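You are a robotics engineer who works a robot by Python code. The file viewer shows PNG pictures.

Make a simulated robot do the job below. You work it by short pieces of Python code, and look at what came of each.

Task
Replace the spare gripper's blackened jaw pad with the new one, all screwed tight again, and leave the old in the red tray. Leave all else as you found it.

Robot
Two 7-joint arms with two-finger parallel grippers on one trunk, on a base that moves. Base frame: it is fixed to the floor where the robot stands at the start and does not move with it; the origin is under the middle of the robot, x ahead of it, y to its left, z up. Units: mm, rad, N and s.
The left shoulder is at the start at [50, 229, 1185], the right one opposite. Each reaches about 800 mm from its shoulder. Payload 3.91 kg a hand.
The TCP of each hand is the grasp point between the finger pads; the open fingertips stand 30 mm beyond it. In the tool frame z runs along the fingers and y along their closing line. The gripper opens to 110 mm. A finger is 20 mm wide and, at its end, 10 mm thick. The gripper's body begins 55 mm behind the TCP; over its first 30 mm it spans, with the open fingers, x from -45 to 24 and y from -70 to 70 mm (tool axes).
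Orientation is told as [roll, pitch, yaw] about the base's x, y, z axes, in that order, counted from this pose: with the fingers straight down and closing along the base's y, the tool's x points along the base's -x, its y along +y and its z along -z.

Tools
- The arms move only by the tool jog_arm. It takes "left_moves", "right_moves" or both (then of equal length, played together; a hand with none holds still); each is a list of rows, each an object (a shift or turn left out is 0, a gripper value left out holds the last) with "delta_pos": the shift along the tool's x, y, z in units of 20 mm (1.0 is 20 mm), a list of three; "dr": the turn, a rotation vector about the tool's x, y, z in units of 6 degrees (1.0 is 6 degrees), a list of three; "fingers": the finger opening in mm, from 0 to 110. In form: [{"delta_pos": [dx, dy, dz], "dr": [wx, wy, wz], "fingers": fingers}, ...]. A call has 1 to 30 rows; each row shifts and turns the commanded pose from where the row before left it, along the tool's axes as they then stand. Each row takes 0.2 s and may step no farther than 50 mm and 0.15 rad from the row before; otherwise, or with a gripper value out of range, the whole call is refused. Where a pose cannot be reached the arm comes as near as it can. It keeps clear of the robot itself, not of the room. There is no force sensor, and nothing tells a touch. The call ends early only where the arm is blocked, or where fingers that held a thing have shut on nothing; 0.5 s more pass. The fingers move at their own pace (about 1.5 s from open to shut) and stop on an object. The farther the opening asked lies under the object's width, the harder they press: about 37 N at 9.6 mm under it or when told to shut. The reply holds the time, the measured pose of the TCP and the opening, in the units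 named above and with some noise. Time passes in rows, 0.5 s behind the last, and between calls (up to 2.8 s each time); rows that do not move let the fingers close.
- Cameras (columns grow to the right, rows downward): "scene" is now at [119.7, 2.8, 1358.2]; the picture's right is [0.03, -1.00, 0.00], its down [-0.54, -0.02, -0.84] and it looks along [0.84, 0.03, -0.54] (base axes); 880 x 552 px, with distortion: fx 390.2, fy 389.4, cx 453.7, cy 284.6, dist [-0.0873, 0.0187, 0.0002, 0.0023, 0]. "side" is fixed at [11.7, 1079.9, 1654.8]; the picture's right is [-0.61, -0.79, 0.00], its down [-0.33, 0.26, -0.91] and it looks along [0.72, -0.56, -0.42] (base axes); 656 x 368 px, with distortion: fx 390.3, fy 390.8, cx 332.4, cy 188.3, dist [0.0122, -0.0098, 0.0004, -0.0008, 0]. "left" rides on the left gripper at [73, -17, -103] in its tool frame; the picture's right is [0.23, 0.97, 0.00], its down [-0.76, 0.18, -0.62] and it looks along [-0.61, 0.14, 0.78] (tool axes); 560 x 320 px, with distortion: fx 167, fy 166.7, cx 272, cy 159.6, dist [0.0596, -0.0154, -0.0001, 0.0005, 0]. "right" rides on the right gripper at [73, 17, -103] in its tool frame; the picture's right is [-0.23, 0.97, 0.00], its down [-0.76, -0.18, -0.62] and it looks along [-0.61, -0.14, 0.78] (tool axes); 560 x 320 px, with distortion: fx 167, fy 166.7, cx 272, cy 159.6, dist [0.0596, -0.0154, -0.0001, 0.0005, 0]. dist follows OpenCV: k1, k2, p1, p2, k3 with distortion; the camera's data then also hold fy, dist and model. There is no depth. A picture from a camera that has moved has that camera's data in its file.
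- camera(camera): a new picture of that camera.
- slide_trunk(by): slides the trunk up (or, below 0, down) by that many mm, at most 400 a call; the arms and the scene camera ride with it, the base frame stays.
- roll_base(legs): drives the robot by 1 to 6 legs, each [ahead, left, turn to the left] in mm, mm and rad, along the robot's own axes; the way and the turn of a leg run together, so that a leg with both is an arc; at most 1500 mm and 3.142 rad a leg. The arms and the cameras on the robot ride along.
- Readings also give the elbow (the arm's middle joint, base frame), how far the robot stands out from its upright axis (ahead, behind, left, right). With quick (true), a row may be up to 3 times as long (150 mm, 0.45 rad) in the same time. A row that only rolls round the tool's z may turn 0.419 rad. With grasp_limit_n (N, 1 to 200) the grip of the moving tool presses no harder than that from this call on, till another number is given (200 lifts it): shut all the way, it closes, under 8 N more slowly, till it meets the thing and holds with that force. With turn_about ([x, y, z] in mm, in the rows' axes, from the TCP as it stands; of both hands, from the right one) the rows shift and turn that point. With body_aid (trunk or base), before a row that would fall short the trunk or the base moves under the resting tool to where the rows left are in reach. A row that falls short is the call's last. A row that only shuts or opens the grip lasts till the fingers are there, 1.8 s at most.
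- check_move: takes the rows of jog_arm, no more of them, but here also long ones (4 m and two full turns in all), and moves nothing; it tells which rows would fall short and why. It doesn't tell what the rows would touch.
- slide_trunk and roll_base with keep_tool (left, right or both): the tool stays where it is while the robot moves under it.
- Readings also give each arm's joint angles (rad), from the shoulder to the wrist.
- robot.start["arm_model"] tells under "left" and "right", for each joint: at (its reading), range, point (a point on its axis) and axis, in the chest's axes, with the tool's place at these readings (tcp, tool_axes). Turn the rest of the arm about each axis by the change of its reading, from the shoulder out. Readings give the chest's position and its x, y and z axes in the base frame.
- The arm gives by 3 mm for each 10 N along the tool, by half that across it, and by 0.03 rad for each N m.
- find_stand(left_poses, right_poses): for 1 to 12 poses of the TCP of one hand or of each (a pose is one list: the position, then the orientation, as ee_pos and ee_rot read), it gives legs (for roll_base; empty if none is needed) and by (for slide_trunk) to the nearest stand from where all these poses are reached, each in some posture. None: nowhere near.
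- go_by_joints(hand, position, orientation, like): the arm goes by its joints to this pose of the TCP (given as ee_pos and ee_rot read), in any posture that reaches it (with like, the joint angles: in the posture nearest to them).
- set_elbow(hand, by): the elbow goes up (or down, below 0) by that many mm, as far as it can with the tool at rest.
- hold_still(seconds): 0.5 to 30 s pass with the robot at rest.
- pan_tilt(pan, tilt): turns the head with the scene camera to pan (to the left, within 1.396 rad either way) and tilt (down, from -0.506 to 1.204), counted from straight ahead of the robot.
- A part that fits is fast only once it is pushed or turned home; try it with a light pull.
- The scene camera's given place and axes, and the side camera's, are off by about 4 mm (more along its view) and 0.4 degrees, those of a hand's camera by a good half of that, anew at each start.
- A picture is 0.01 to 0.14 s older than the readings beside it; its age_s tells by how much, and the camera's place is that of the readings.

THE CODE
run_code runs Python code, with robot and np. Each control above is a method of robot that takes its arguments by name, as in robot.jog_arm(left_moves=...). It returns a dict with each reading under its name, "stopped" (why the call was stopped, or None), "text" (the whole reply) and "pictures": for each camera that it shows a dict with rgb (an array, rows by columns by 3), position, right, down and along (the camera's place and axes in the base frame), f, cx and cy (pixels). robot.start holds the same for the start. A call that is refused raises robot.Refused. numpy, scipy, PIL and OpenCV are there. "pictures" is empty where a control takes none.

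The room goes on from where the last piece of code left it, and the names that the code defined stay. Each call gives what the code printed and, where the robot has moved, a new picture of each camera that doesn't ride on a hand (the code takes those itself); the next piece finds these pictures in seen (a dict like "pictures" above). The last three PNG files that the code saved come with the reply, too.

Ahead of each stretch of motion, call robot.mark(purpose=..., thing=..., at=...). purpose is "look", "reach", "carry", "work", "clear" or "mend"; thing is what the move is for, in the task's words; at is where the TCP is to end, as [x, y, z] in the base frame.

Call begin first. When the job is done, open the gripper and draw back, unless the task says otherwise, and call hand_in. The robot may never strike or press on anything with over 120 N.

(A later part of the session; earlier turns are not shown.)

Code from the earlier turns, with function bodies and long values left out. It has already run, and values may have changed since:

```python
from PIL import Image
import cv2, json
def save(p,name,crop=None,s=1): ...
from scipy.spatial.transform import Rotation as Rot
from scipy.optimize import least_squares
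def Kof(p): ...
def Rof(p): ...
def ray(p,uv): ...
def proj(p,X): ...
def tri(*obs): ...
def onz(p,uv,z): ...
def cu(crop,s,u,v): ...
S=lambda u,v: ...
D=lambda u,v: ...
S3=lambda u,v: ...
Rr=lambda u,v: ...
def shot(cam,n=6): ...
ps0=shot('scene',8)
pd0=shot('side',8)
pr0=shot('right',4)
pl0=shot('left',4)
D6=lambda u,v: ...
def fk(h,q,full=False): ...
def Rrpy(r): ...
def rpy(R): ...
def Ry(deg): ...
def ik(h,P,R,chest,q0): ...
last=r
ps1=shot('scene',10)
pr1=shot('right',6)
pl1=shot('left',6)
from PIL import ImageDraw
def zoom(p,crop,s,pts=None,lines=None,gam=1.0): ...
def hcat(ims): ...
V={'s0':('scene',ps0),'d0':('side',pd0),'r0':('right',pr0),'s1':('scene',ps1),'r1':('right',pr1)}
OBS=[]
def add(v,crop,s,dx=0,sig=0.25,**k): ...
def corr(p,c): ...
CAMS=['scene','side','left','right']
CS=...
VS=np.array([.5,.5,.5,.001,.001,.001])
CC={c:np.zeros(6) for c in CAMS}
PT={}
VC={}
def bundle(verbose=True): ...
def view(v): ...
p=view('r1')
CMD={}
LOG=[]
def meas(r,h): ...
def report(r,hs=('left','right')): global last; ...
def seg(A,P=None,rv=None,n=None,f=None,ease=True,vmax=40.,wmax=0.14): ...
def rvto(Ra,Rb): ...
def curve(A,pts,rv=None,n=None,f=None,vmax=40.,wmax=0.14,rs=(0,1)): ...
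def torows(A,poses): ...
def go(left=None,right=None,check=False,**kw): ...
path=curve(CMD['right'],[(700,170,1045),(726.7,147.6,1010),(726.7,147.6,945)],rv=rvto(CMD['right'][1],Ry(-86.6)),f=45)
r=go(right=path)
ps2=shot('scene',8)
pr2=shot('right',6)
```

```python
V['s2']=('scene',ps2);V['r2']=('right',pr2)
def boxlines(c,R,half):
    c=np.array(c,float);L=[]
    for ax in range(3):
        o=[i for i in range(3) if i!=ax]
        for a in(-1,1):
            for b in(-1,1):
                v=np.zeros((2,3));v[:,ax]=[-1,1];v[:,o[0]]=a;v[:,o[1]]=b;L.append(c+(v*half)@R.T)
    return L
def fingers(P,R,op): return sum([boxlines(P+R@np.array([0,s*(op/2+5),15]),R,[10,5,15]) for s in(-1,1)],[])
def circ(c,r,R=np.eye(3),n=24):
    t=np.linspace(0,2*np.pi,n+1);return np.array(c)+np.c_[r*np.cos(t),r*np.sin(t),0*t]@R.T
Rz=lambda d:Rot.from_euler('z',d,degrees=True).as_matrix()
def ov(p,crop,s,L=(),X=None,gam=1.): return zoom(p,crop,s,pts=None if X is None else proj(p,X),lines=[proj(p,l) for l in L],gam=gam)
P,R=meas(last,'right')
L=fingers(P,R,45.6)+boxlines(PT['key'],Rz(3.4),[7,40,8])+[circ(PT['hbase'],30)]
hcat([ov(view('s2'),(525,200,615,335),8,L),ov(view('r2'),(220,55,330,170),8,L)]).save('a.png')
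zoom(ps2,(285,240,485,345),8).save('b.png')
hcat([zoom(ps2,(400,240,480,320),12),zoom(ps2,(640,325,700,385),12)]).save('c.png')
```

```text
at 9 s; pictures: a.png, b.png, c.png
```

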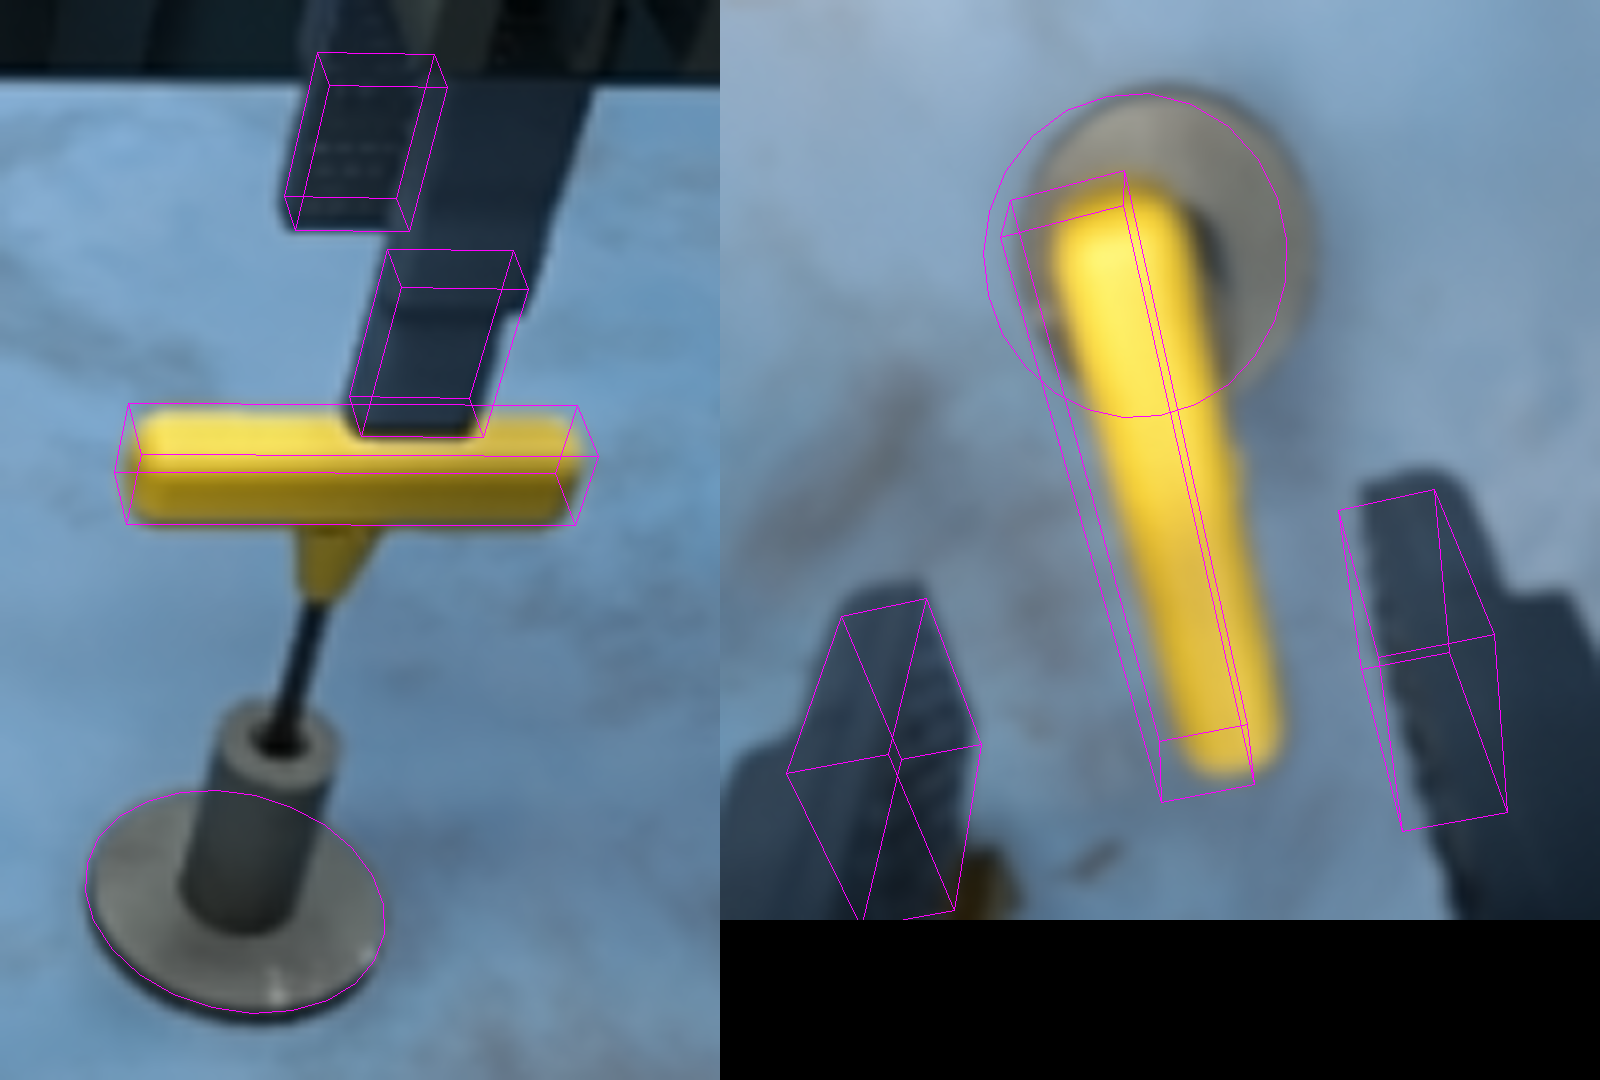

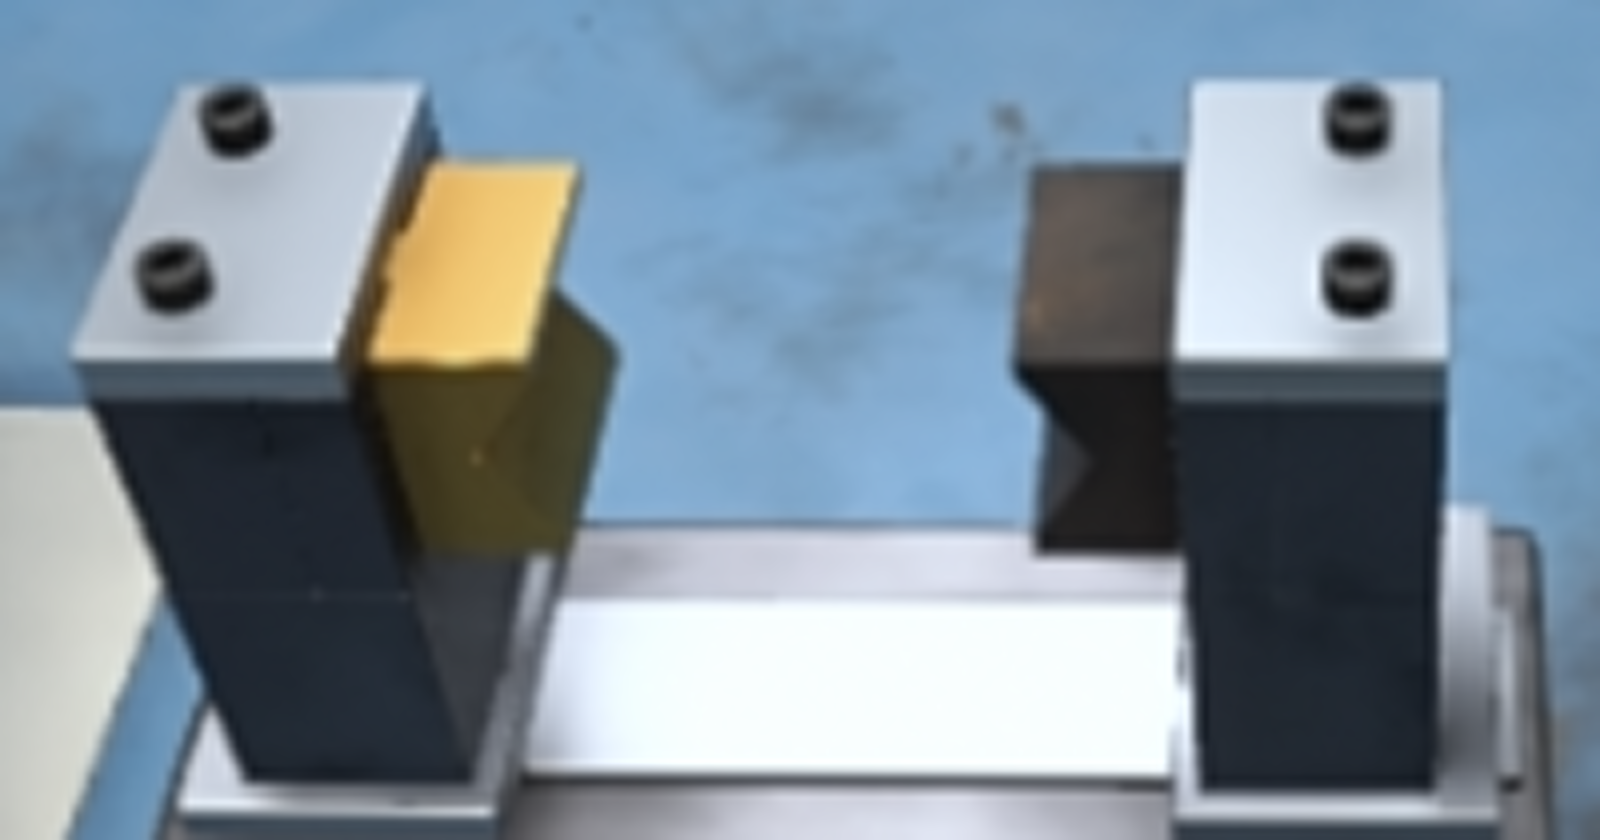

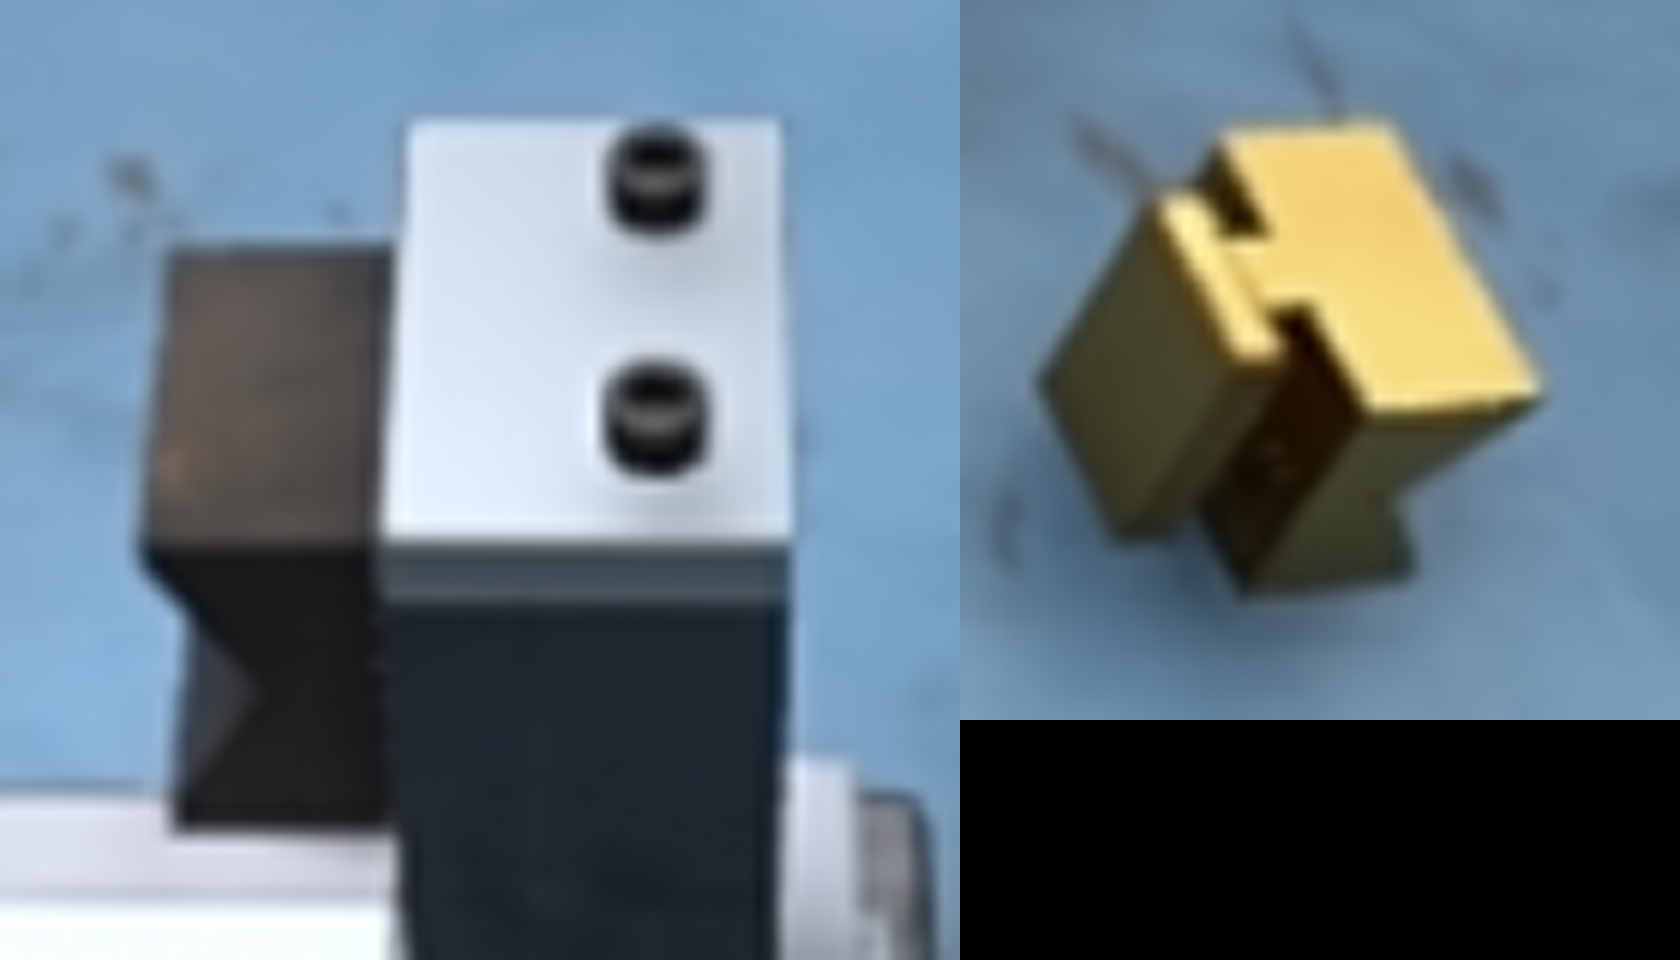

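```python
add('s2',(285,240),8,Ln=(174,277),Lf=(236,121))
add('s2',(400,240),12,Rn=(657,419),Rf=(658,181),PnL=(381,543),PnR=(793,542),PfR=(782,119),PfL=(408,120),OnL=(141,548),OfL=(170,246))
add('s2',(640,325),12,dx=960,sig=.4,NfL=(1220,132),NfR=(1386,121),NnR=(1546,397),NnL=(1368,416))
add('s2',(525,200),8,key=(354,467),hold=(279,742),hbase=(235,901),cone=(317,600))
add('r2',(220,55),8,dx=720,sig=.5,hbase=(1170,250))
add('r2',(220,55),8,dx=720,sig=.8,key=(1181,497))
# hand-camera nominal mount
def mount(p,r,h):
    P,R=meas(r,h);return R.T@(np.array(p['position'])-P),Rof(p)@R
MT={'right':mount(pr2,last,'right'),'left':mount(pl0,robot.start,'left')};print(MT)
def toolcam(h,P=np.zeros(3),R=np.eye(3),p=None):
    q=dict(p if p is not None else (pr2 if h=='right' else pl0));q['position']=P+R@MT[h][0];q['right'],q['down'],q['along']=MT[h][1]@R.T;return q
KN=[]  # (camera, picture, known point, uv, sigma)
KN.append(('right',toolcam('right'),np.array([10,0,30.]),np.array(cu((220,55),8,(922+1359)/2-720+2,(579+487)/2)),.6))
P,R=meas(last,'right')
KN.append(('scene',ps2,P+R@[0,22.8,30],np.array(cu((525,200),8,349,231)),.7))
KN.append(('scene',ps2,P+R@[0,-32.8,30],np.array(cu((525,200),8,417,438)),.7))
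import inspect
def bundle(verbose=True):
    names=sorted({o[1] for o in OBS});vs=list(V)
    names=[n for n in names if sum(o[1]==n for o in OBS)>1]
    for n in names:
        if n not in PT: PT[n]=tri(*[(V[o[0]][1],o[2]) for o in OBS if o[1]==n])[0]
    nc=len(CAMS)*6;nv=len(vs)*6
    ob={v:[o for o in OBS if o[0]==v and o[1] in names] for v in vs}
    def un(x):
        return {c:x[6*i:6*i+6]*CS[c] for i,c in enumerate(CAMS)},{v:x[nc+6*i:nc+6*i+6]*VS for i,v in enumerate(vs)},{n:x[nc+nv+3*i:nc+nv+3*i+3] for i,n in enumerate(names)}
    def f(x):
        cc,vc,pt=un(x);r=[x[:nc+nv]]
        for v in vs:
            if not ob[v]: continue
            p=corr(corr(V[v][1],cc[V[v][0]]),vc[v])
            r.append(((proj(p,[pt[o[1]] for o in ob[v]])-np.array([o[2] for o in ob[v]]))/np.array([[o[3]] for o in ob[v]])).ravel())
        for c,p,X,uv,sg in KN: r.append((proj(corr(p,cc[c]),X)[0]-uv)/sg)
        for grp in LEVEL:
            z=np.array([pt[n][2] for n in grp]);r.append((z-z.mean())/.15)
        return np.concatenate(r)
    s=least_squares(f,np.r_[np.zeros(nc+nv),np.concatenate([PT[n] for n in names])])
    cc,vc,pt=un(s.x);CC.update(cc);VC.update(vc);PT.update(pt)
    sd=np.sqrt(np.diag(np.linalg.inv(s.jac.T@s.jac)))
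    if verbose:
        print('rms',np.sqrt(np.mean(s.fun[nc+nv:]**2)))
        for c in CAMS:print(c,cc[c][:3],cc[c][3:]*1000)
        for c in vs:print(c,vc[c][:3],vc[c][3:]*1000)
        for i,n in enumerate(names):print(n,pt[n].round(1),sd[nc+nv+3*i:nc+nv+3*i+3].round(1))
LEVEL=[['Ln','Lf','Rn','Rf'],['PnL','PnR','PfL','PfR'],['NnL','NnR','NfL','NfR'],['OnL','OfL']]
VS=np.array([.5,.5,.5,.0015,.0015,.0015])
bundle()
L=fingers(P,R,45.6)+boxlines(PT['key'],Rz(3.4),[7,40,8])+[circ(PT['hbase'],30)]
hcat([ov(view('s2'),(525,200,615,335),8,L),ov(view('r2'),(220,55,330,170),8,L)]).save('a.png')
```

```text
{'right': (array([  73.485,   15.584, -101.78 ]), array([[-0.226,  0.974, -0.001],
       [-0.761, -0.178, -0.624],
       [-0.608, -0.14 ,  0.781]])), 'left': (array([  74.102,  -16.8  , -101.726]), array([[ 0.228,  0.974,  0.001],
       [-0.761,  0.179, -0.623],
       [-0.607,  0.142,  0.782]]))}
rms 0.476706320396212
scene [ 1.941 -3.145  7.156] [-1.65  -2.515 -2.025]
side [0.567 0.52  0.026] [0.93  4.45  1.545]
left [-0. -0. -0.] [ 0.  0. -0.]
right [-1.223  1.147  2.78 ] [-0.128  0.99  -0.834]
s0 [ 0.012  0.012 -0.058] [-0.253  0.436 -0.342]
d0 [0.016 0.014 0.   ] [0.084 0.401 0.139]
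r0 [-0.121  0.032 -0.147] [-0.019  0.425 -0.614]
s1 [ 0.055  0.012 -0.083] [ 0.353 -0.321 -0.156]
r1 [ 0.28  -0.177  0.173] [0.404 0.353 0.618]
s2 [-0.055 -0.181  0.22 ] [ 0.069 -0.53   0.211]
r2 [-0.055  0.189  0.05 ] [-0.345 -0.265 -0.151]
Lf [627.8 460.  955.3] [0.9 0.9 1.2]
Ln [595.7 458.1 955.3] [0.9 0.9 1.2]
NfL [661.7   6.  798.5] [1.  0.8 1.3]
NfR [664.5 -15.4 798.5] [1.1 0.8 1.3]
NnL [620.9   1.  798.5] [1.  0.8 1.3]
NnR [624.3 -20.7 798.5] [1.  0.8 1.3]
OfL [638.4 348.5 942.9] [0.9 0.7 1.3]
OnL [598.3 345.8 942.9] [0.9 0.7 1.2]
PfL [648.3 326.5 951.4] [0.9 0.7 1.2]
PfR [650.5 290.9 951.4] [0.9 0.6 1.2]
PnL [591.7 323.2 951.4] [0.8 0.7 1.2]
PnR [594.1 287.6 951.4] [0.8 0.6 1.2]
Rf [636.7 302.  955.3] [0.8 0.6 1.1]
Rn [604.7 300.1 955.3] [0.8 0.6 1.1]
bolt [558.7 377.1 772. ] [1.  0.9 1.4]
cone [729.3 146.6 846.9] [1.2 0.7 1.5]
hbase [729.9 146.3 762.8] [0.9 0.7 1.5]
hold [729.2 146.4 809.4] [1.1 0.7 1.5]
key [730.2 145.9 878.3] [0.8 0.6 1.2]
at 9 s; pictures: a.png
```

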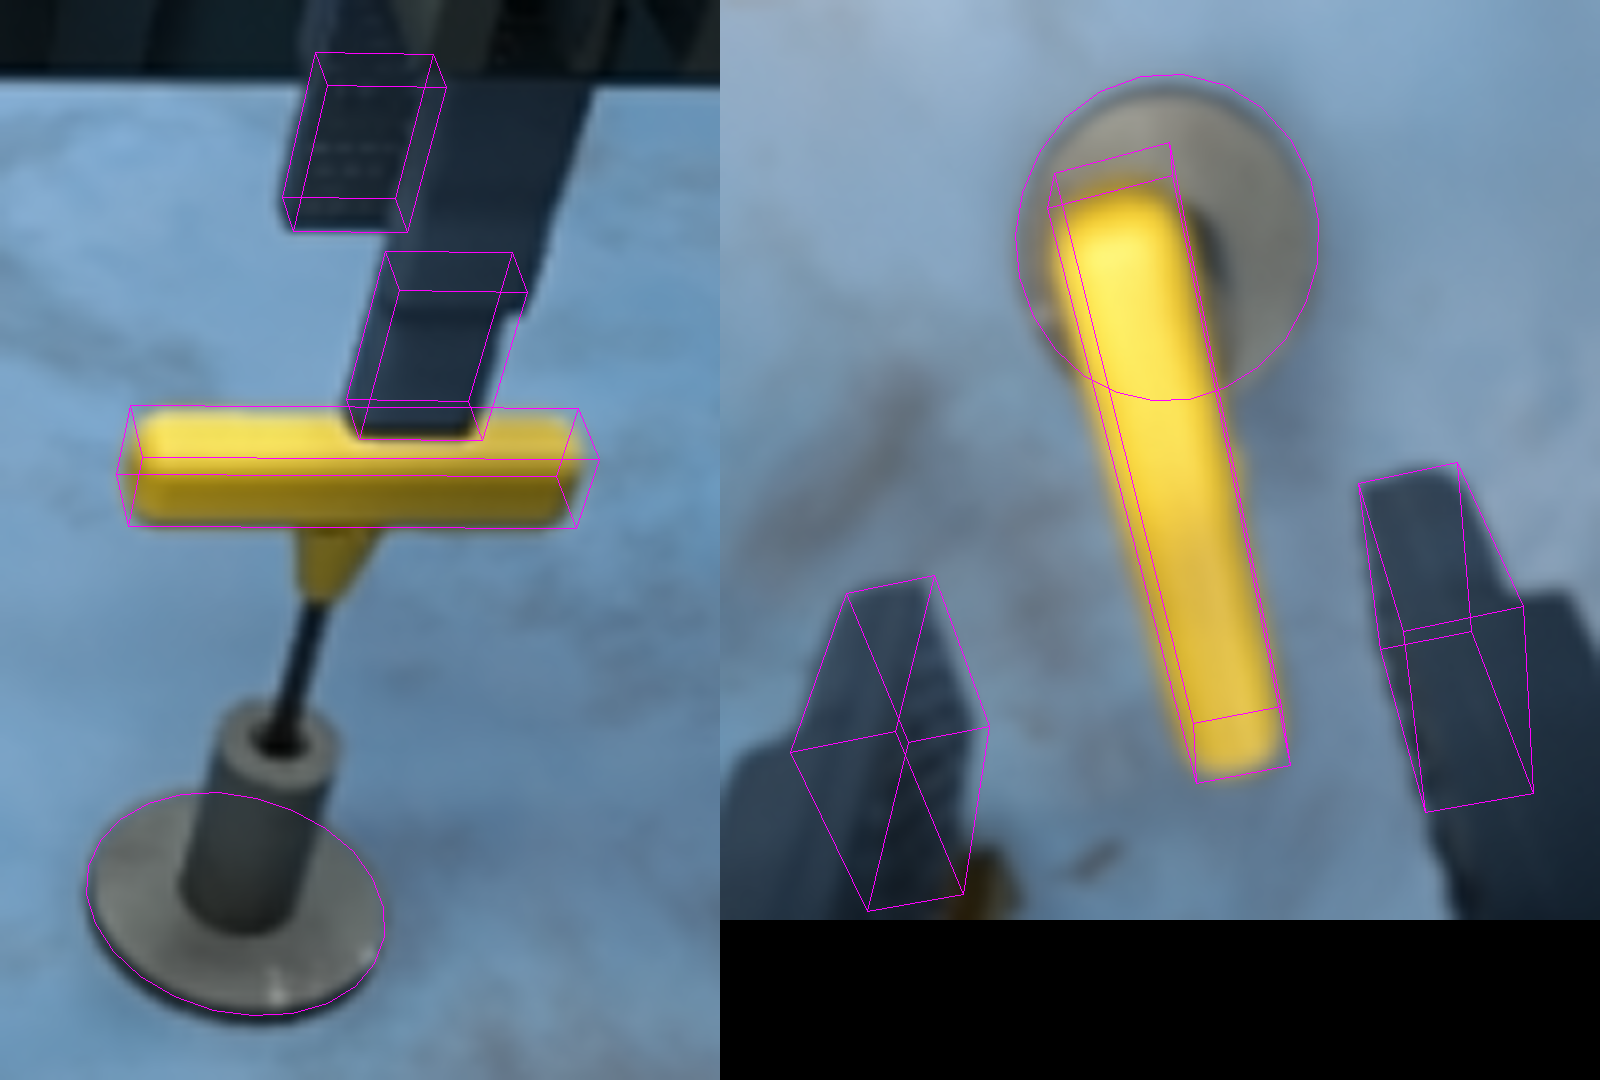

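```python
def orth(M): U,_,Vt=np.linalg.svd(M);return U@Vt
MT={'right':(np.array([73.,17,-103]),orth(np.array([[-.228,.974,0],[-.761,-.178,-.623],[-.607,-.142,.782]]))),
    'left':(np.array([73.,-17,-103]),orth(np.array([[.228,.974,0],[-.761,.178,-.623],[-.607,.142,.782]])))}
def cam2tool(p,h):
    R=orth(Rof(p).T@MT[h][1]);return np.array(p['position'])-R@MT[h][0],R
for p in(ps1,ps2,seen['scene']):print(p['position'],np.round(p['along'],4)*1000)
for p,h in((pl1,'left'),(shot('left',1),'left'),(pr1,'right'),(pr2,'right'),(shot('right',1),'right')):
    P_,R_=cam2tool(p,h);print(h,P_,rpy(R_)*1000)
KN[0]=('right',toolcam('right'))+KN[0][2:]
bundle()
```

```text
[ 299.   283.9 1339.6] [ 710.    41.6 -702.9]
[ 298.3  283.3 1239.3] [ 710.4   41.7 -702.6]
[ 298.3  283.3 1239.3] [ 710.4   41.7 -702.6]
left [ 499.968  614.747 1089.51 ] [0.41  1.325 5.564]
left [499.505 613.617 989.919] [-0.379 -0.355  7.618]
right [ 603.079  252.061 1142.333] [1.59  0.55  8.183]
right [726.117 149.872 943.55 ] [    1.253     1.764 -1516.35 ]
right [726.117 149.872 943.55 ] [    1.253     1.764 -1516.35 ]
rms 0.4867892792942843
scene [ 2.396 -2.941  6.912] [-1.664 -3.247 -2.194]
side [ 0.858  0.525 -0.146] [0.807 4.534 1.452]
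left [-0. -0.  0.] [-0.  0. -0.]
right [-2.061  0.805  2.552] [-0.248  1.536 -0.737]
s0 [ 0.04   0.015 -0.012] [-0.325  0.613 -0.215]
d0 [ 0.024  0.015 -0.001] [0.073 0.408 0.131]
r0 [-0.066  0.015 -0.156] [ 0.023  0.5   -0.661]
s1 [ 0.084  0.059 -0.083] [ 0.157 -0.264 -0.142]
r1 [ 0.48  -0.19   0.161] [0.476 0.778 0.742]
s2 [-0.037 -0.127  0.162] [-0.118 -0.535  0.224]
r2 [0.03  0.352 0.102] [-0.707 -0.099 -0.082]
Lf [627.3 459.9 955.3] [0.9 0.9 1.2]
Ln [595.2 458.  955.3] [0.9 0.9 1.2]
NfL [661.4   5.9 798.4] [1.  0.8 1.3]
NfR [664.2 -15.5 798.4] [1.1 0.8 1.3]
NnL [620.6   0.9 798.4] [1.  0.8 1.3]
NnR [624.  -20.8 798.4] [1.  0.8 1.3]
OfL [637.9 348.3 943. ] [0.9 0.7 1.3]
OnL [597.8 345.6 942.9] [0.9 0.7 1.2]
PfL [647.8 326.3 951.4] [0.9 0.7 1.2]
PfR [650.  290.8 951.5] [0.9 0.6 1.2]
PnL [591.2 323.  951.4] [0.8 0.7 1.2]
PnR [593.6 287.4 951.4] [0.8 0.6 1.2]
Rf [636.2 301.8 955.3] [0.8 0.6 1.1]
Rn [604.3 299.9 955.3] [0.8 0.6 1.1]
bolt [558.2 376.9 772. ] [1.  0.9 1.4]
cone [728.9 146.5 846.8] [1.2 0.7 1.5]
hbase [729.5 146.2 762.7] [0.9 0.7 1.5]
hold [728.8 146.4 809.3] [1.1 0.7 1.5]
key [729.7 145.8 878.3] [0.8 0.6 1.2]
at 9 s; pictures: none, as the robot has not moved
```

```python
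robot.mark(purpose='reach',thing='hex key',at=[729.7,146,893])
path=curve(CMD['right'],[(729.7,144.3,925),(729.7,144.3,894)],rv=rvto(CMD['right'][1],Ry(-86.3)),n=4,f=32)
path+=[path[-1],path[-1][:2]+(0,)]
r=go(right=path);KEYPOSE=CMD['right']
ps3=shot('scene',6);pr3=shot('right',4)
print(cam2tool(pr3,'right')[0])
cs=lambda p:corr(p,CC['scene']);cr=lambda p:corr(p,CC['right']);cl=lambda p:corr(p,CC['left'])
def fixed(p,v='s2'):
    q=dict(view(v));q['rgb']=p['rgb'];q['fl']=p['fl'];return q
P,R=meas(last,'right')
L=fingers(P,R,14)+boxlines(PT['key'],Rz(3.4),[7,40,8])+[circ(PT['hbase'],30)]
hcat([ov(fixed(ps3),(525,200,615,335),8,L),ov(cr(pr3),(200,55,340,190),8,L)]).save('a.png')
```

```text
t=10.5 right cmd [729.7 144.3 894. ] yaw -86.3 err [-0.8  3.1 -0.3] [ 1. -2. -2.] open 16.0 q [ 1.635  0.475 -1.677  1.354 -1.497  1.506 -0.752] chest z 1085.3
[730.513 146.915 892.23 ]
at 11 s; pictures: scene, side, a.png
```

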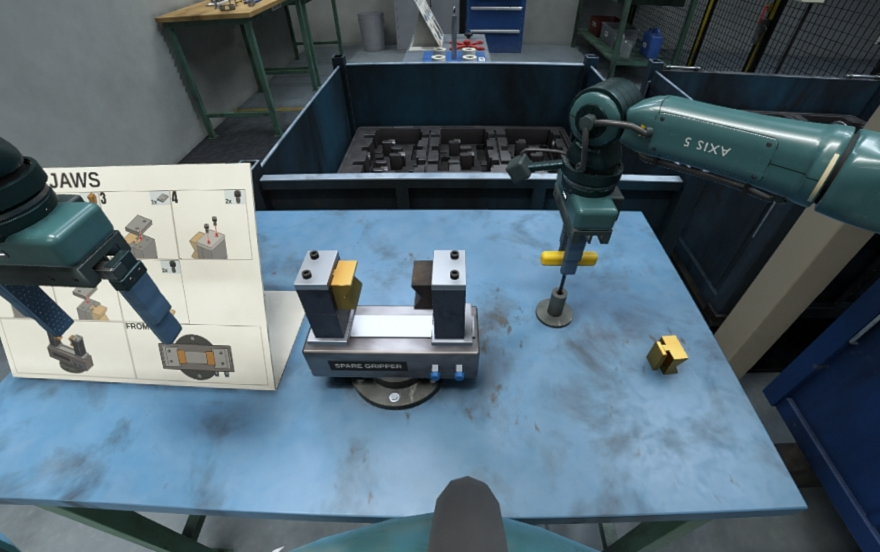

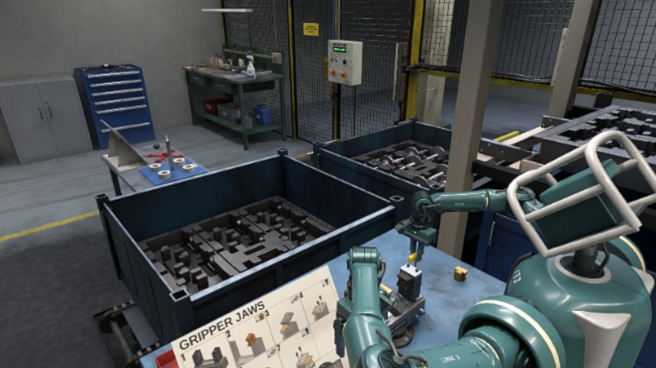

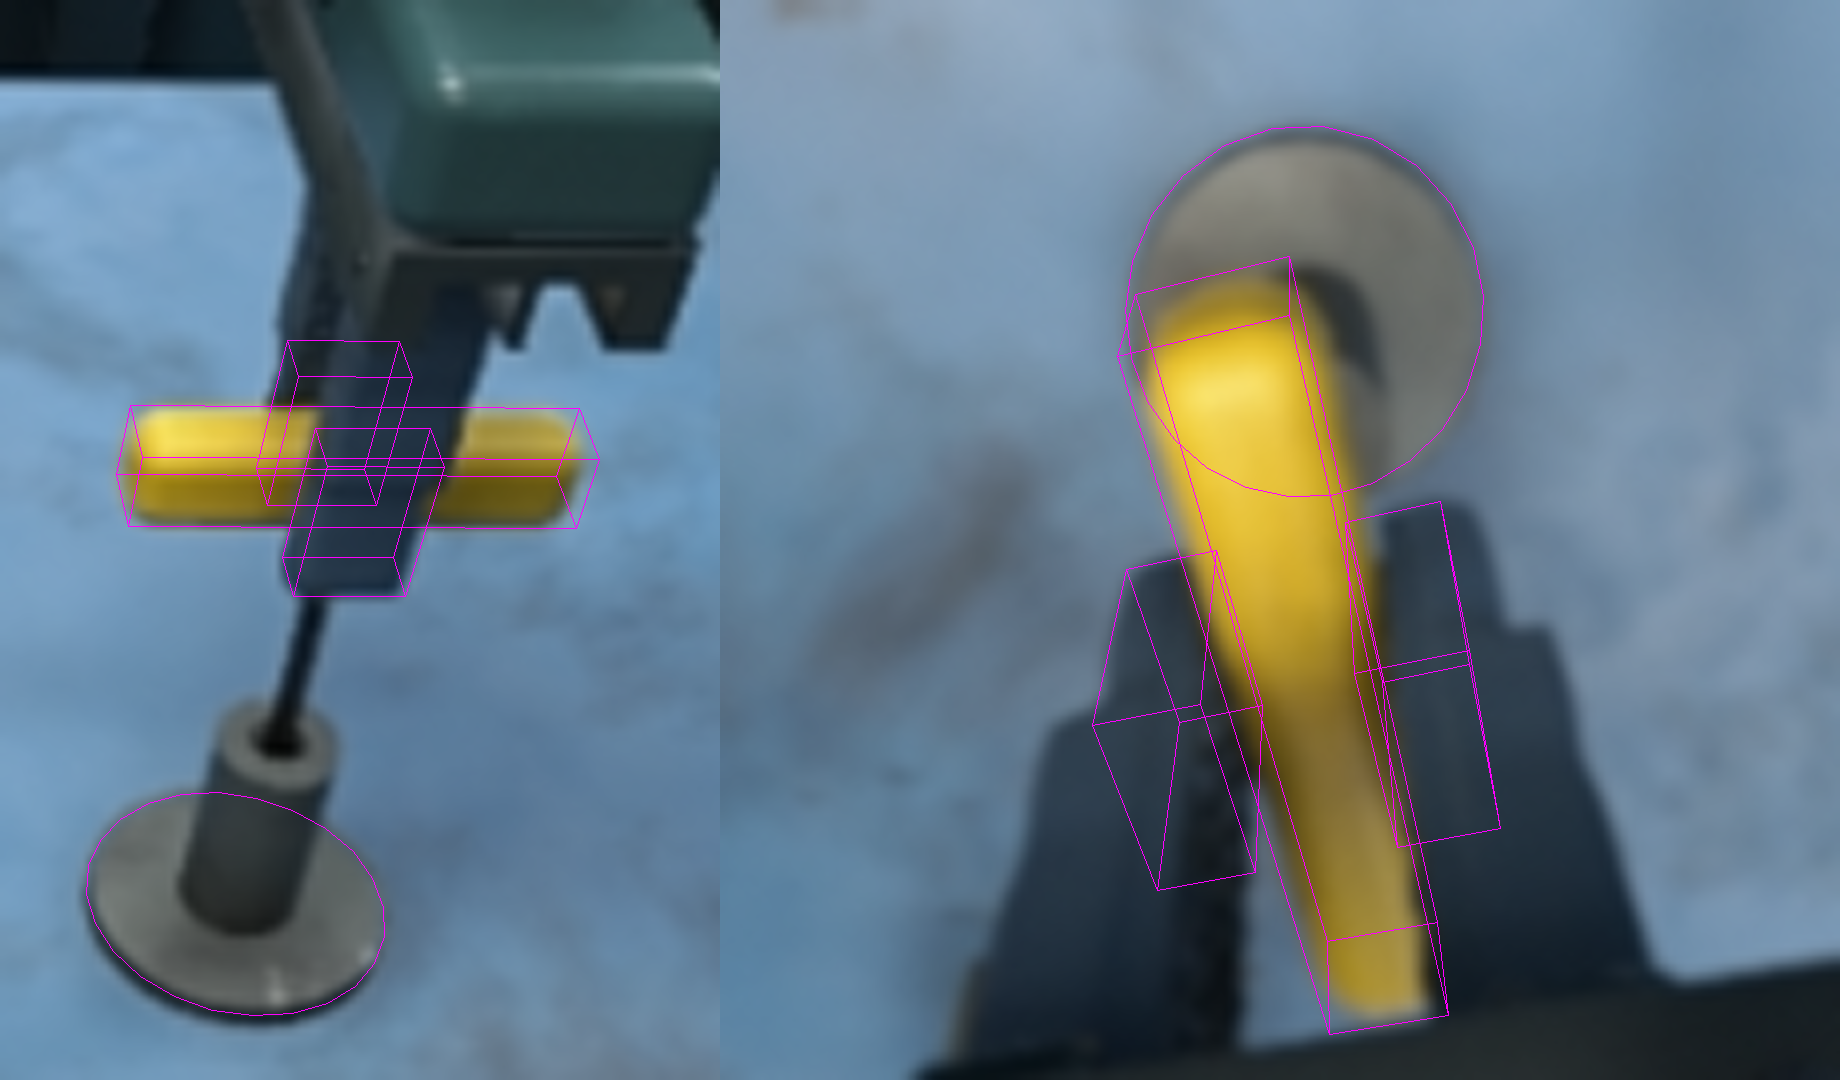

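```python
YAW=3.45
Rx=lambda d:Rot.from_euler('x',d,degrees=True).as_matrix()
RLobs=Rz(YAW)@Rx(-60)@Ry(90);print(RLobs)
PLobs=np.array([618,378,1000.])
lp=curve(CMD['left'],[(540,540,1040),(615,450,1040),PLobs],rv=rvto(CMD['left'][1],RLobs),n=20)
go(left=lp,check=True)
A=CMD['right']
rp=seg(A,A[0]+[0,0,62],n=3)
rp+=curve(rp[-1],[(729.7,144.3,1110),(680,210,1130),(604.3,297.7,1135),(604.3,297.7,1105)],rv=[0,0,np.radians(-262+86.3)],wmax=.148)
go(right=rp,check=True)
go(left=lp,right=rp,check=True)
ch=np.array(last['chest position']);q=np.array(last['left_joint angles'])
for P_,R_,_ in lp:
    q,e=ik('left',P_,R_,ch,q);print(q,round(e,1),fk('left',q,1)[2][3]+ch)
```

```text
[[ 0.03  -0.998  0.052]
 [-0.499 -0.06  -0.864]
 [ 0.866 -0.    -0.5  ]]
20 every row is in reach
25 every row is in reach
25 every row is in reach
[-0.112  1.924  0.32   2.224 -1.142  1.511 -2.379] 0.0 [ 268.559  796.205 1195.545]
[-0.182  1.982  0.371  2.173 -1.05   1.479 -2.33 ] 0.0 [ 278.969  788.727 1210.401]
[-0.242  2.029  0.414  2.124 -0.965  1.454 -2.282] 0.0 [ 289.455  781.93  1221.083]
[-0.297  2.068  0.451  2.077 -0.886  1.433 -2.233] 0.0 [ 299.803  775.813 1228.703]
[-0.349  2.1    0.485  2.032 -0.813  1.414 -2.183] 0.0 [ 309.893  770.361 1233.93 ]
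[-0.397  2.127  0.515  1.992 -0.744  1.394 -2.131] 0.0 [ 319.637  765.553 1237.221]
[-0.443  2.15   0.543  1.955 -0.68   1.372 -2.078] 0.0 [ 328.969  761.36  1238.914]
[-0.488  2.168  0.569  1.922 -0.62   1.347 -2.024] 0.0 [ 337.839  757.748 1239.274]
[-0.531  2.184  0.594  1.894 -0.564  1.317 -1.968] 0.0 [ 346.213  754.678 1238.519]
[-0.572  2.196  0.618  1.872 -0.512  1.283 -1.912] 0.0 [ 354.069  752.108 1236.832]
[-0.613  2.206  0.641  1.855 -0.463  1.243 -1.855] 0.0 [ 361.402  749.994 1234.368]
[-0.652  2.213  0.663  1.844 -0.418  1.197 -1.798] 0.0 [ 368.222  748.287 1231.254]
[-0.69   2.219  0.684  1.839 -0.375  1.144 -1.742] 0.0 [ 374.555  746.939 1227.595]
[-0.727  2.224  0.704  1.84  -0.336  1.084 -1.687] 0.0 [ 380.443  745.899 1223.468]
[-0.764  2.227  0.724  1.848 -0.299  1.016 -1.634] 0.0 [ 385.938  745.119 1218.923]
[-0.801  2.229  0.742  1.862 -0.265  0.941 -1.583] 0.0 [ 391.105  744.553 1213.977]
[-0.839  2.23   0.761  1.883 -0.232  0.857 -1.536] 0.0 [ 396.014  744.166 1208.604]
[-0.878  2.23   0.779  1.91  -0.2    0.766 -1.492] 0.0 [ 400.736  743.936 1202.727]
[-0.919  2.23   0.798  1.942 -0.167  0.667 -1.454] 0.0 [ 405.335  743.864 1196.186]
[-0.94   2.229  0.808  1.961 -0.151  0.615 -1.438] 0.0 [ 407.605  743.888 1192.606]
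at 11 s; pictures: scene, side
```

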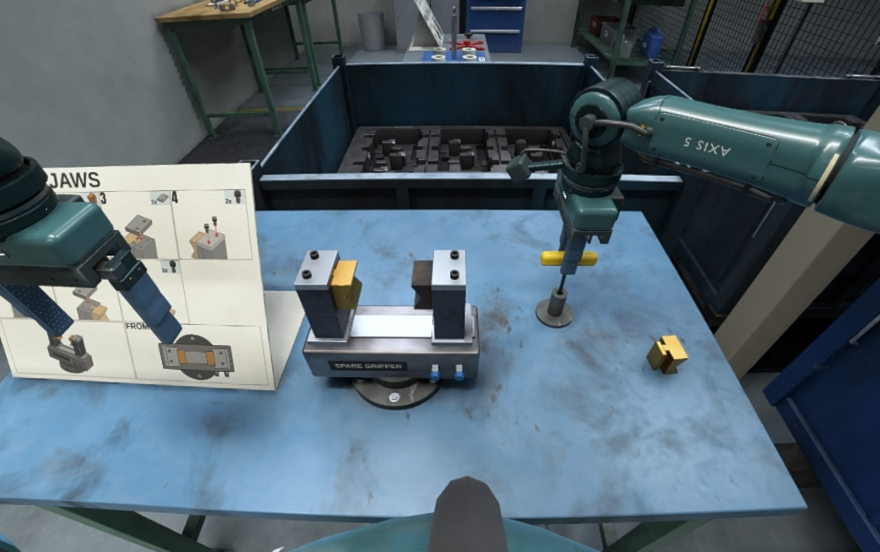

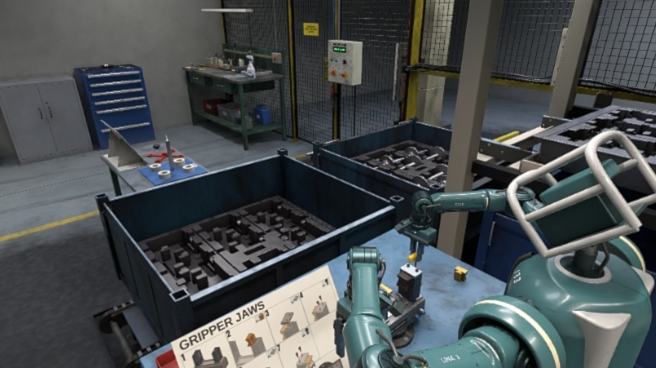

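```python
PLplate=np.array([620.7,306.9,976.]);RLplate=Ry(90+YAW)
lp2=lp+[(PLplate+[0,0,30],RLplate,None),(PLplate,RLplate,None)]
go(left=lp2,check=True)
for P_,R_ in((PLobs,RLobs),(PLplate,RLplate),(CMD['left'][0],CMD['left'][1]),(np.array([560,520,1020]),Ry(20))):
  for q0 in([1.7,.6,-1.5,1.7,-1.4,1.6,0],[2.2,.9,-2.2,1.9,-.2,.6,-1.4],[1.2,.9,-1.2,1.9,-.6,.6,-1.4]):
    q,e=ik('left',P_,R_,ch,np.array(q0));print(P_,q,round(e,1),fk('left',q,1)[2][3]+ch)
```

```text
22 left hand would fall short: row 21, 22 (row 21: joint 1, 2 at its end (1 is at the shoulder); short by 24.0 mm and 0.332 rad; another posture of the arm reaches the last pose; with body_aid the robot looks for a place from which the rows are in reach)
[ 618.  378. 1000.] [ 1.335  1.03  -1.25   1.961 -0.955  0.892 -0.805] 0.0 [ 409.5    763.473 1050.317]
[ 618.  378. 1000.] [ 2.158  0.936 -2.275  1.961 -0.223  0.622 -1.377] 0.0 [ 407.466  748.053 1183.171]
[ 618.  378. 1000.] [ 1.378  1.037 -1.303  1.961 -0.928  0.873 -0.824] 0.0 [ 409.221  764.492 1057.057]
[620.7 306.9 976. ] [ 1.74   0.342 -1.524  1.664 -1.402  1.658 -0.177] 0.0 [ 531.407  592.448 1136.399]
[620.7 306.9 976. ] [ 2.401  0.078 -2.365  1.664 -0.64   1.038 -0.556] 0.0 [ 456.944  517.625 1304.446]
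[620.7 306.9 976. ] [ 1.905  0.333 -1.727  1.664 -1.26   1.501 -0.215] 0.0 [ 520.868  590.112 1180.677]
[499.55 614.05 991.85] [ 1.786  1.458 -1.426  2.25  -1.321  1.831 -2.307] 0.0 [ 289.902  813.269 1099.763]
[499.55 614.05 991.85] [ 2.517  1.434 -2.2    2.25  -1.285  1.74  -2.332] 0.0 [ 280.72   812.39  1125.717]
[499.55 614.05 991.85] [ 1.482  1.446 -1.105  2.25  -1.336  1.869 -2.297] 0.0 [ 293.928  812.862 1089.233]
[ 560  520 1020] [ 1.824  1.041 -1.434  2.068 -1.282  1.817 -1.721] 0.0 [ 404.549  765.006 1131.35 ]
[ 560  520 1020] [ 2.729  0.765 -2.566  2.068 -0.908  1.259 -2.003] 0.0 [ 345.11   714.263 1290.395]
[ 560  520 1020] [ 1.781  1.038 -1.384  2.068 -1.293  1.838 -1.715] 0.0 [ 406.864  764.486 1125.388]
at 11 s; pictures: scene, side
```

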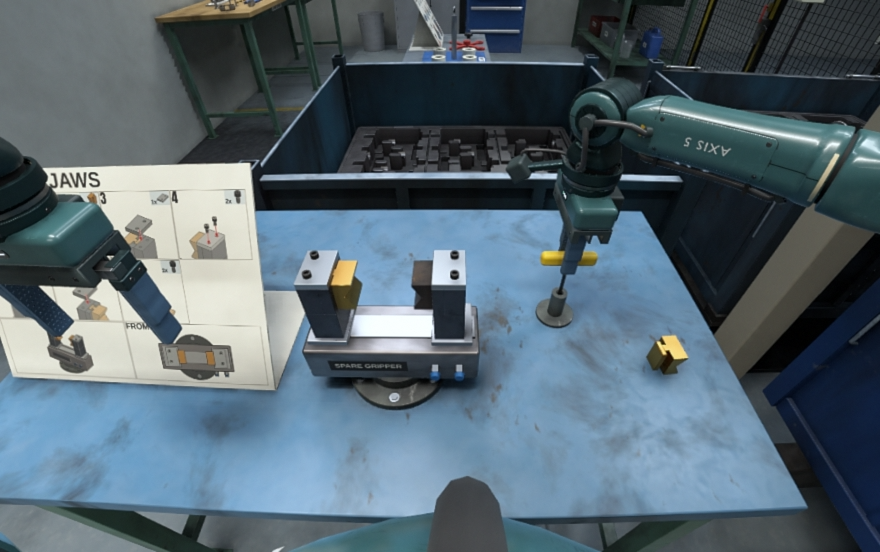

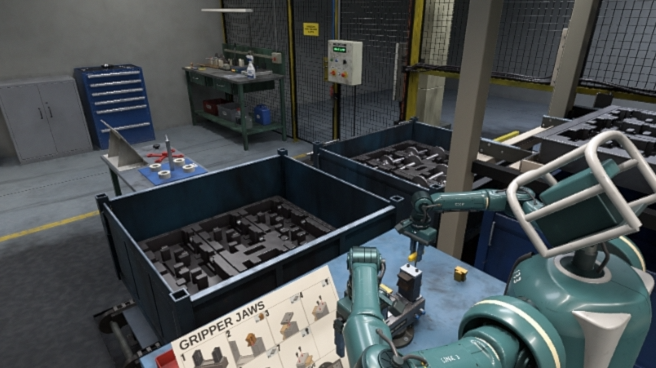

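```python
q0=np.array(last['left_joint angles'])
Pm=np.array([550,520,1050.]);Rm=Rot.from_rotvec(rvto(CMD['left'][1],RLobs)*.45).as_matrix()@CMD['left'][1]
qm,e=ik('left',Pm,Rm,ch,np.array([1.7,1.2,-1.5,2.1,-.9,1.4,-1.7]));print(qm,e,rpy(Rm))
for t in np.linspace(0,1,11):
    P_,R_,pts=fk('left',q0+(qm-q0)*t,1);print((P_+ch).round(),R_[:,2],(pts[3]+ch).round(),(pts[5]+ch).round())
```

```text
[ 1.83   1.184 -1.455  1.904 -0.871  1.673 -1.605] 0.0023453079766133397 [-0.252  0.451  0.621]
[502. 612. 992.] [-0.    -0.001 -1.   ] [ 266.  798. 1191.] [ 502.  612. 1182.]
[500. 623. 995.] [ 0.006 -0.094 -0.996] [ 249.  806. 1170.] [ 499.  641. 1184.]
[501. 626. 995.] [ 0.012 -0.195 -0.981] [ 239.  812. 1147.] [ 498.  663. 1181.]
[504. 623. 994.] [ 0.012 -0.294 -0.956] [ 239.  816. 1123.] [ 501.  679. 1176.]
[509. 614. 995.] [ 0.002 -0.384 -0.923] [ 247.  818. 1102.] [ 509.  687. 1170.]
[517. 600. 998.] [-0.019 -0.456 -0.89 ] [ 262.  817. 1086.] [ 521.  687. 1167.]
[ 525.  583. 1003.] [-0.053 -0.506 -0.861] [ 282.  815. 1077.] [ 535.  679. 1167.]
[ 533.  565. 1012.] [-0.094 -0.53  -0.843] [ 305.  810. 1075.] [ 551.  666. 1172.]
[ 540.  548. 1023.] [-0.136 -0.527 -0.839] [ 329.  804. 1083.] [ 566.  648. 1182.]
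[ 546.  532. 1036.] [-0.173 -0.499 -0.849] [ 350.  796. 1099.] [ 578.  627. 1197.]
[ 550.  520. 1050.] [-0.198 -0.449 -0.871] [ 367.  787. 1122.] [ 588.  605. 1216.]
at 11 s; pictures: none, as the robot has not moved
```

```python
robot.mark(purpose='reach',thing='cover plate of the blackened jaw pad',at=list(PLobs))
r=robot.go_by_joints(hand='left',position=list(Pm),orientation=list(rpy(Rm)),like=list(qm))
CMD['left']=(Pm,Rm);report(r)
if not r['stopped']:
    robot.mark(purpose='carry',thing='hex key to the near screw',at=[604.3,300,1105])
    lp=curve(CMD['left'],[(590,470,1045),(618,420,1030),PLobs],rv=rvto(CMD['left'][1],RLobs),n=12)
    r=go(left=lp,right=rp)
    ps4=shot('scene',8);pl4=shot('left',8)
    save(pl4,'l.png',s=3)
```

```text
t=14.5 left cmd [ 550.  520. 1050.] yaw 35.6 err [-0.9  0.   1.2] [ 4. -0. -3.] open 110.0 q [ 1.772  1.164 -1.381  1.894 -0.885  1.696 -1.592] chest z 1084.8
t=14.5 right cmd [729.7 144.3 894. ] yaw -86.3 err [-1.   3.  -0.3] [ 3.  0. -2.] open 16.0 q [ 1.649  0.475 -1.696  1.354 -1.482  1.496 -0.752] chest z 1084.8
t=19.9 left cmd [ 618.  378. 1000.] yaw 93.4 err [-0.4  0.6  2.1] [-2.  2. -0.] open 110.0 q [ 1.536  1.038 -1.494  1.951 -0.82   0.813 -0.897] chest z 1085.5
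t=19.9 right cmd [ 604.3  297.7 1105. ] yaw 98.0 err [ 2.1  2.2 -0.9] [ 0. -1. -1.] open 16.0 q [ 2.236  0.15  -1.772  1.408 -0.911  1.604  2.644] chest z 1085.5
at 20 s; pictures: scene, side, l.png
```

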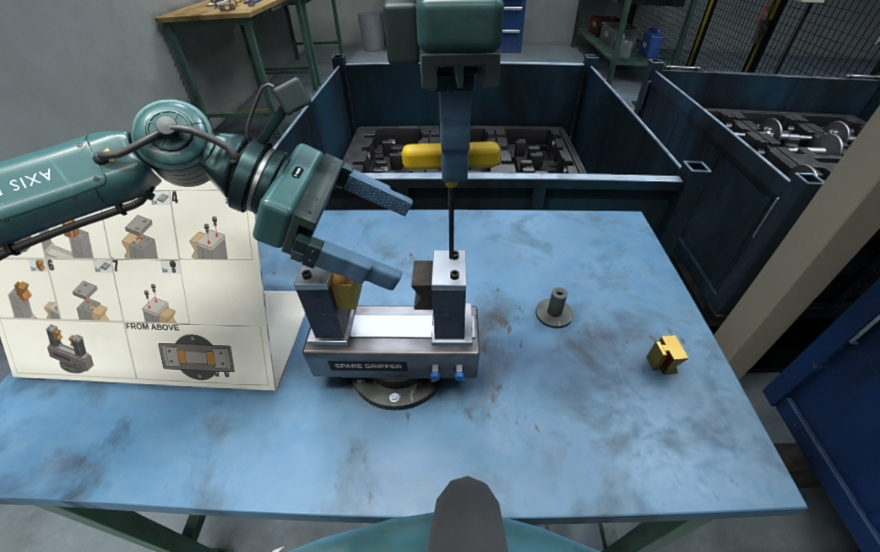

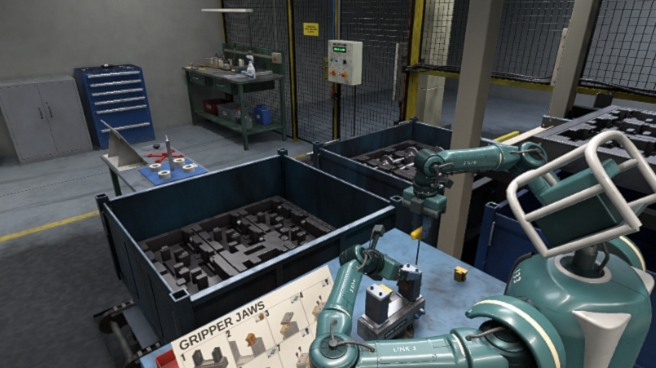

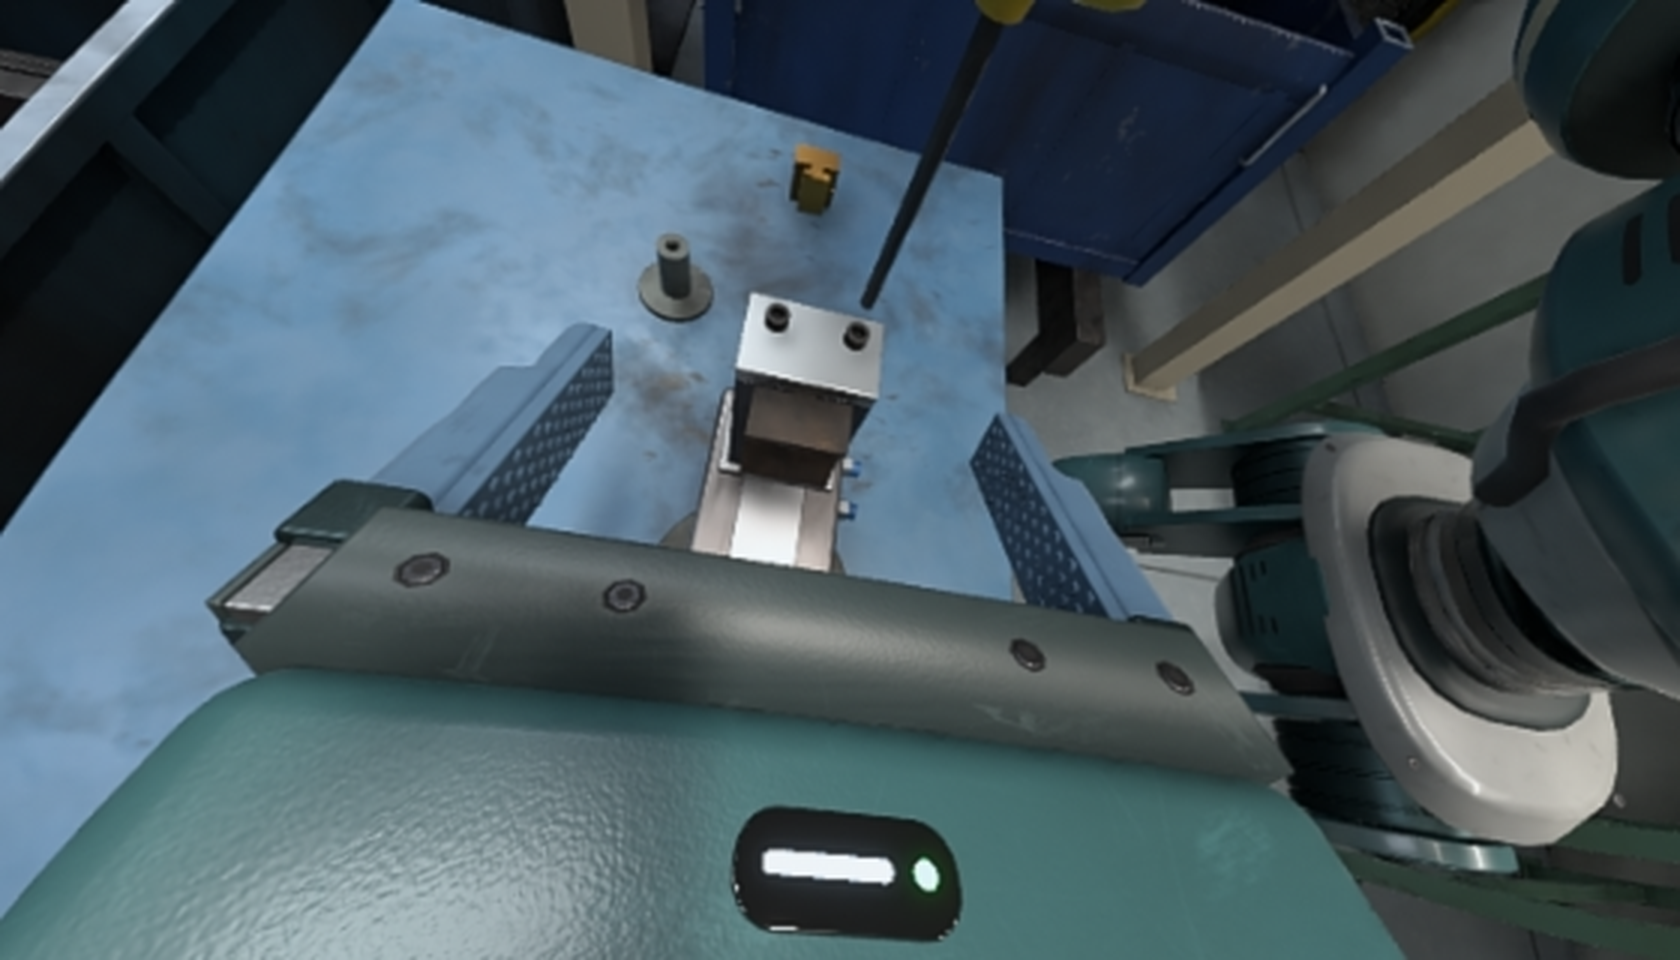

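```python
zoom(pl4,(230,85,310,170),14).save('a.png')
zoom(pl4,(185,40,345,165),9).save('b.png')
zoom(ps4,(410,175,490,300),9).save('c.png')
```

```text
at 20 s; pictures: a.png, b.png, c.png
```

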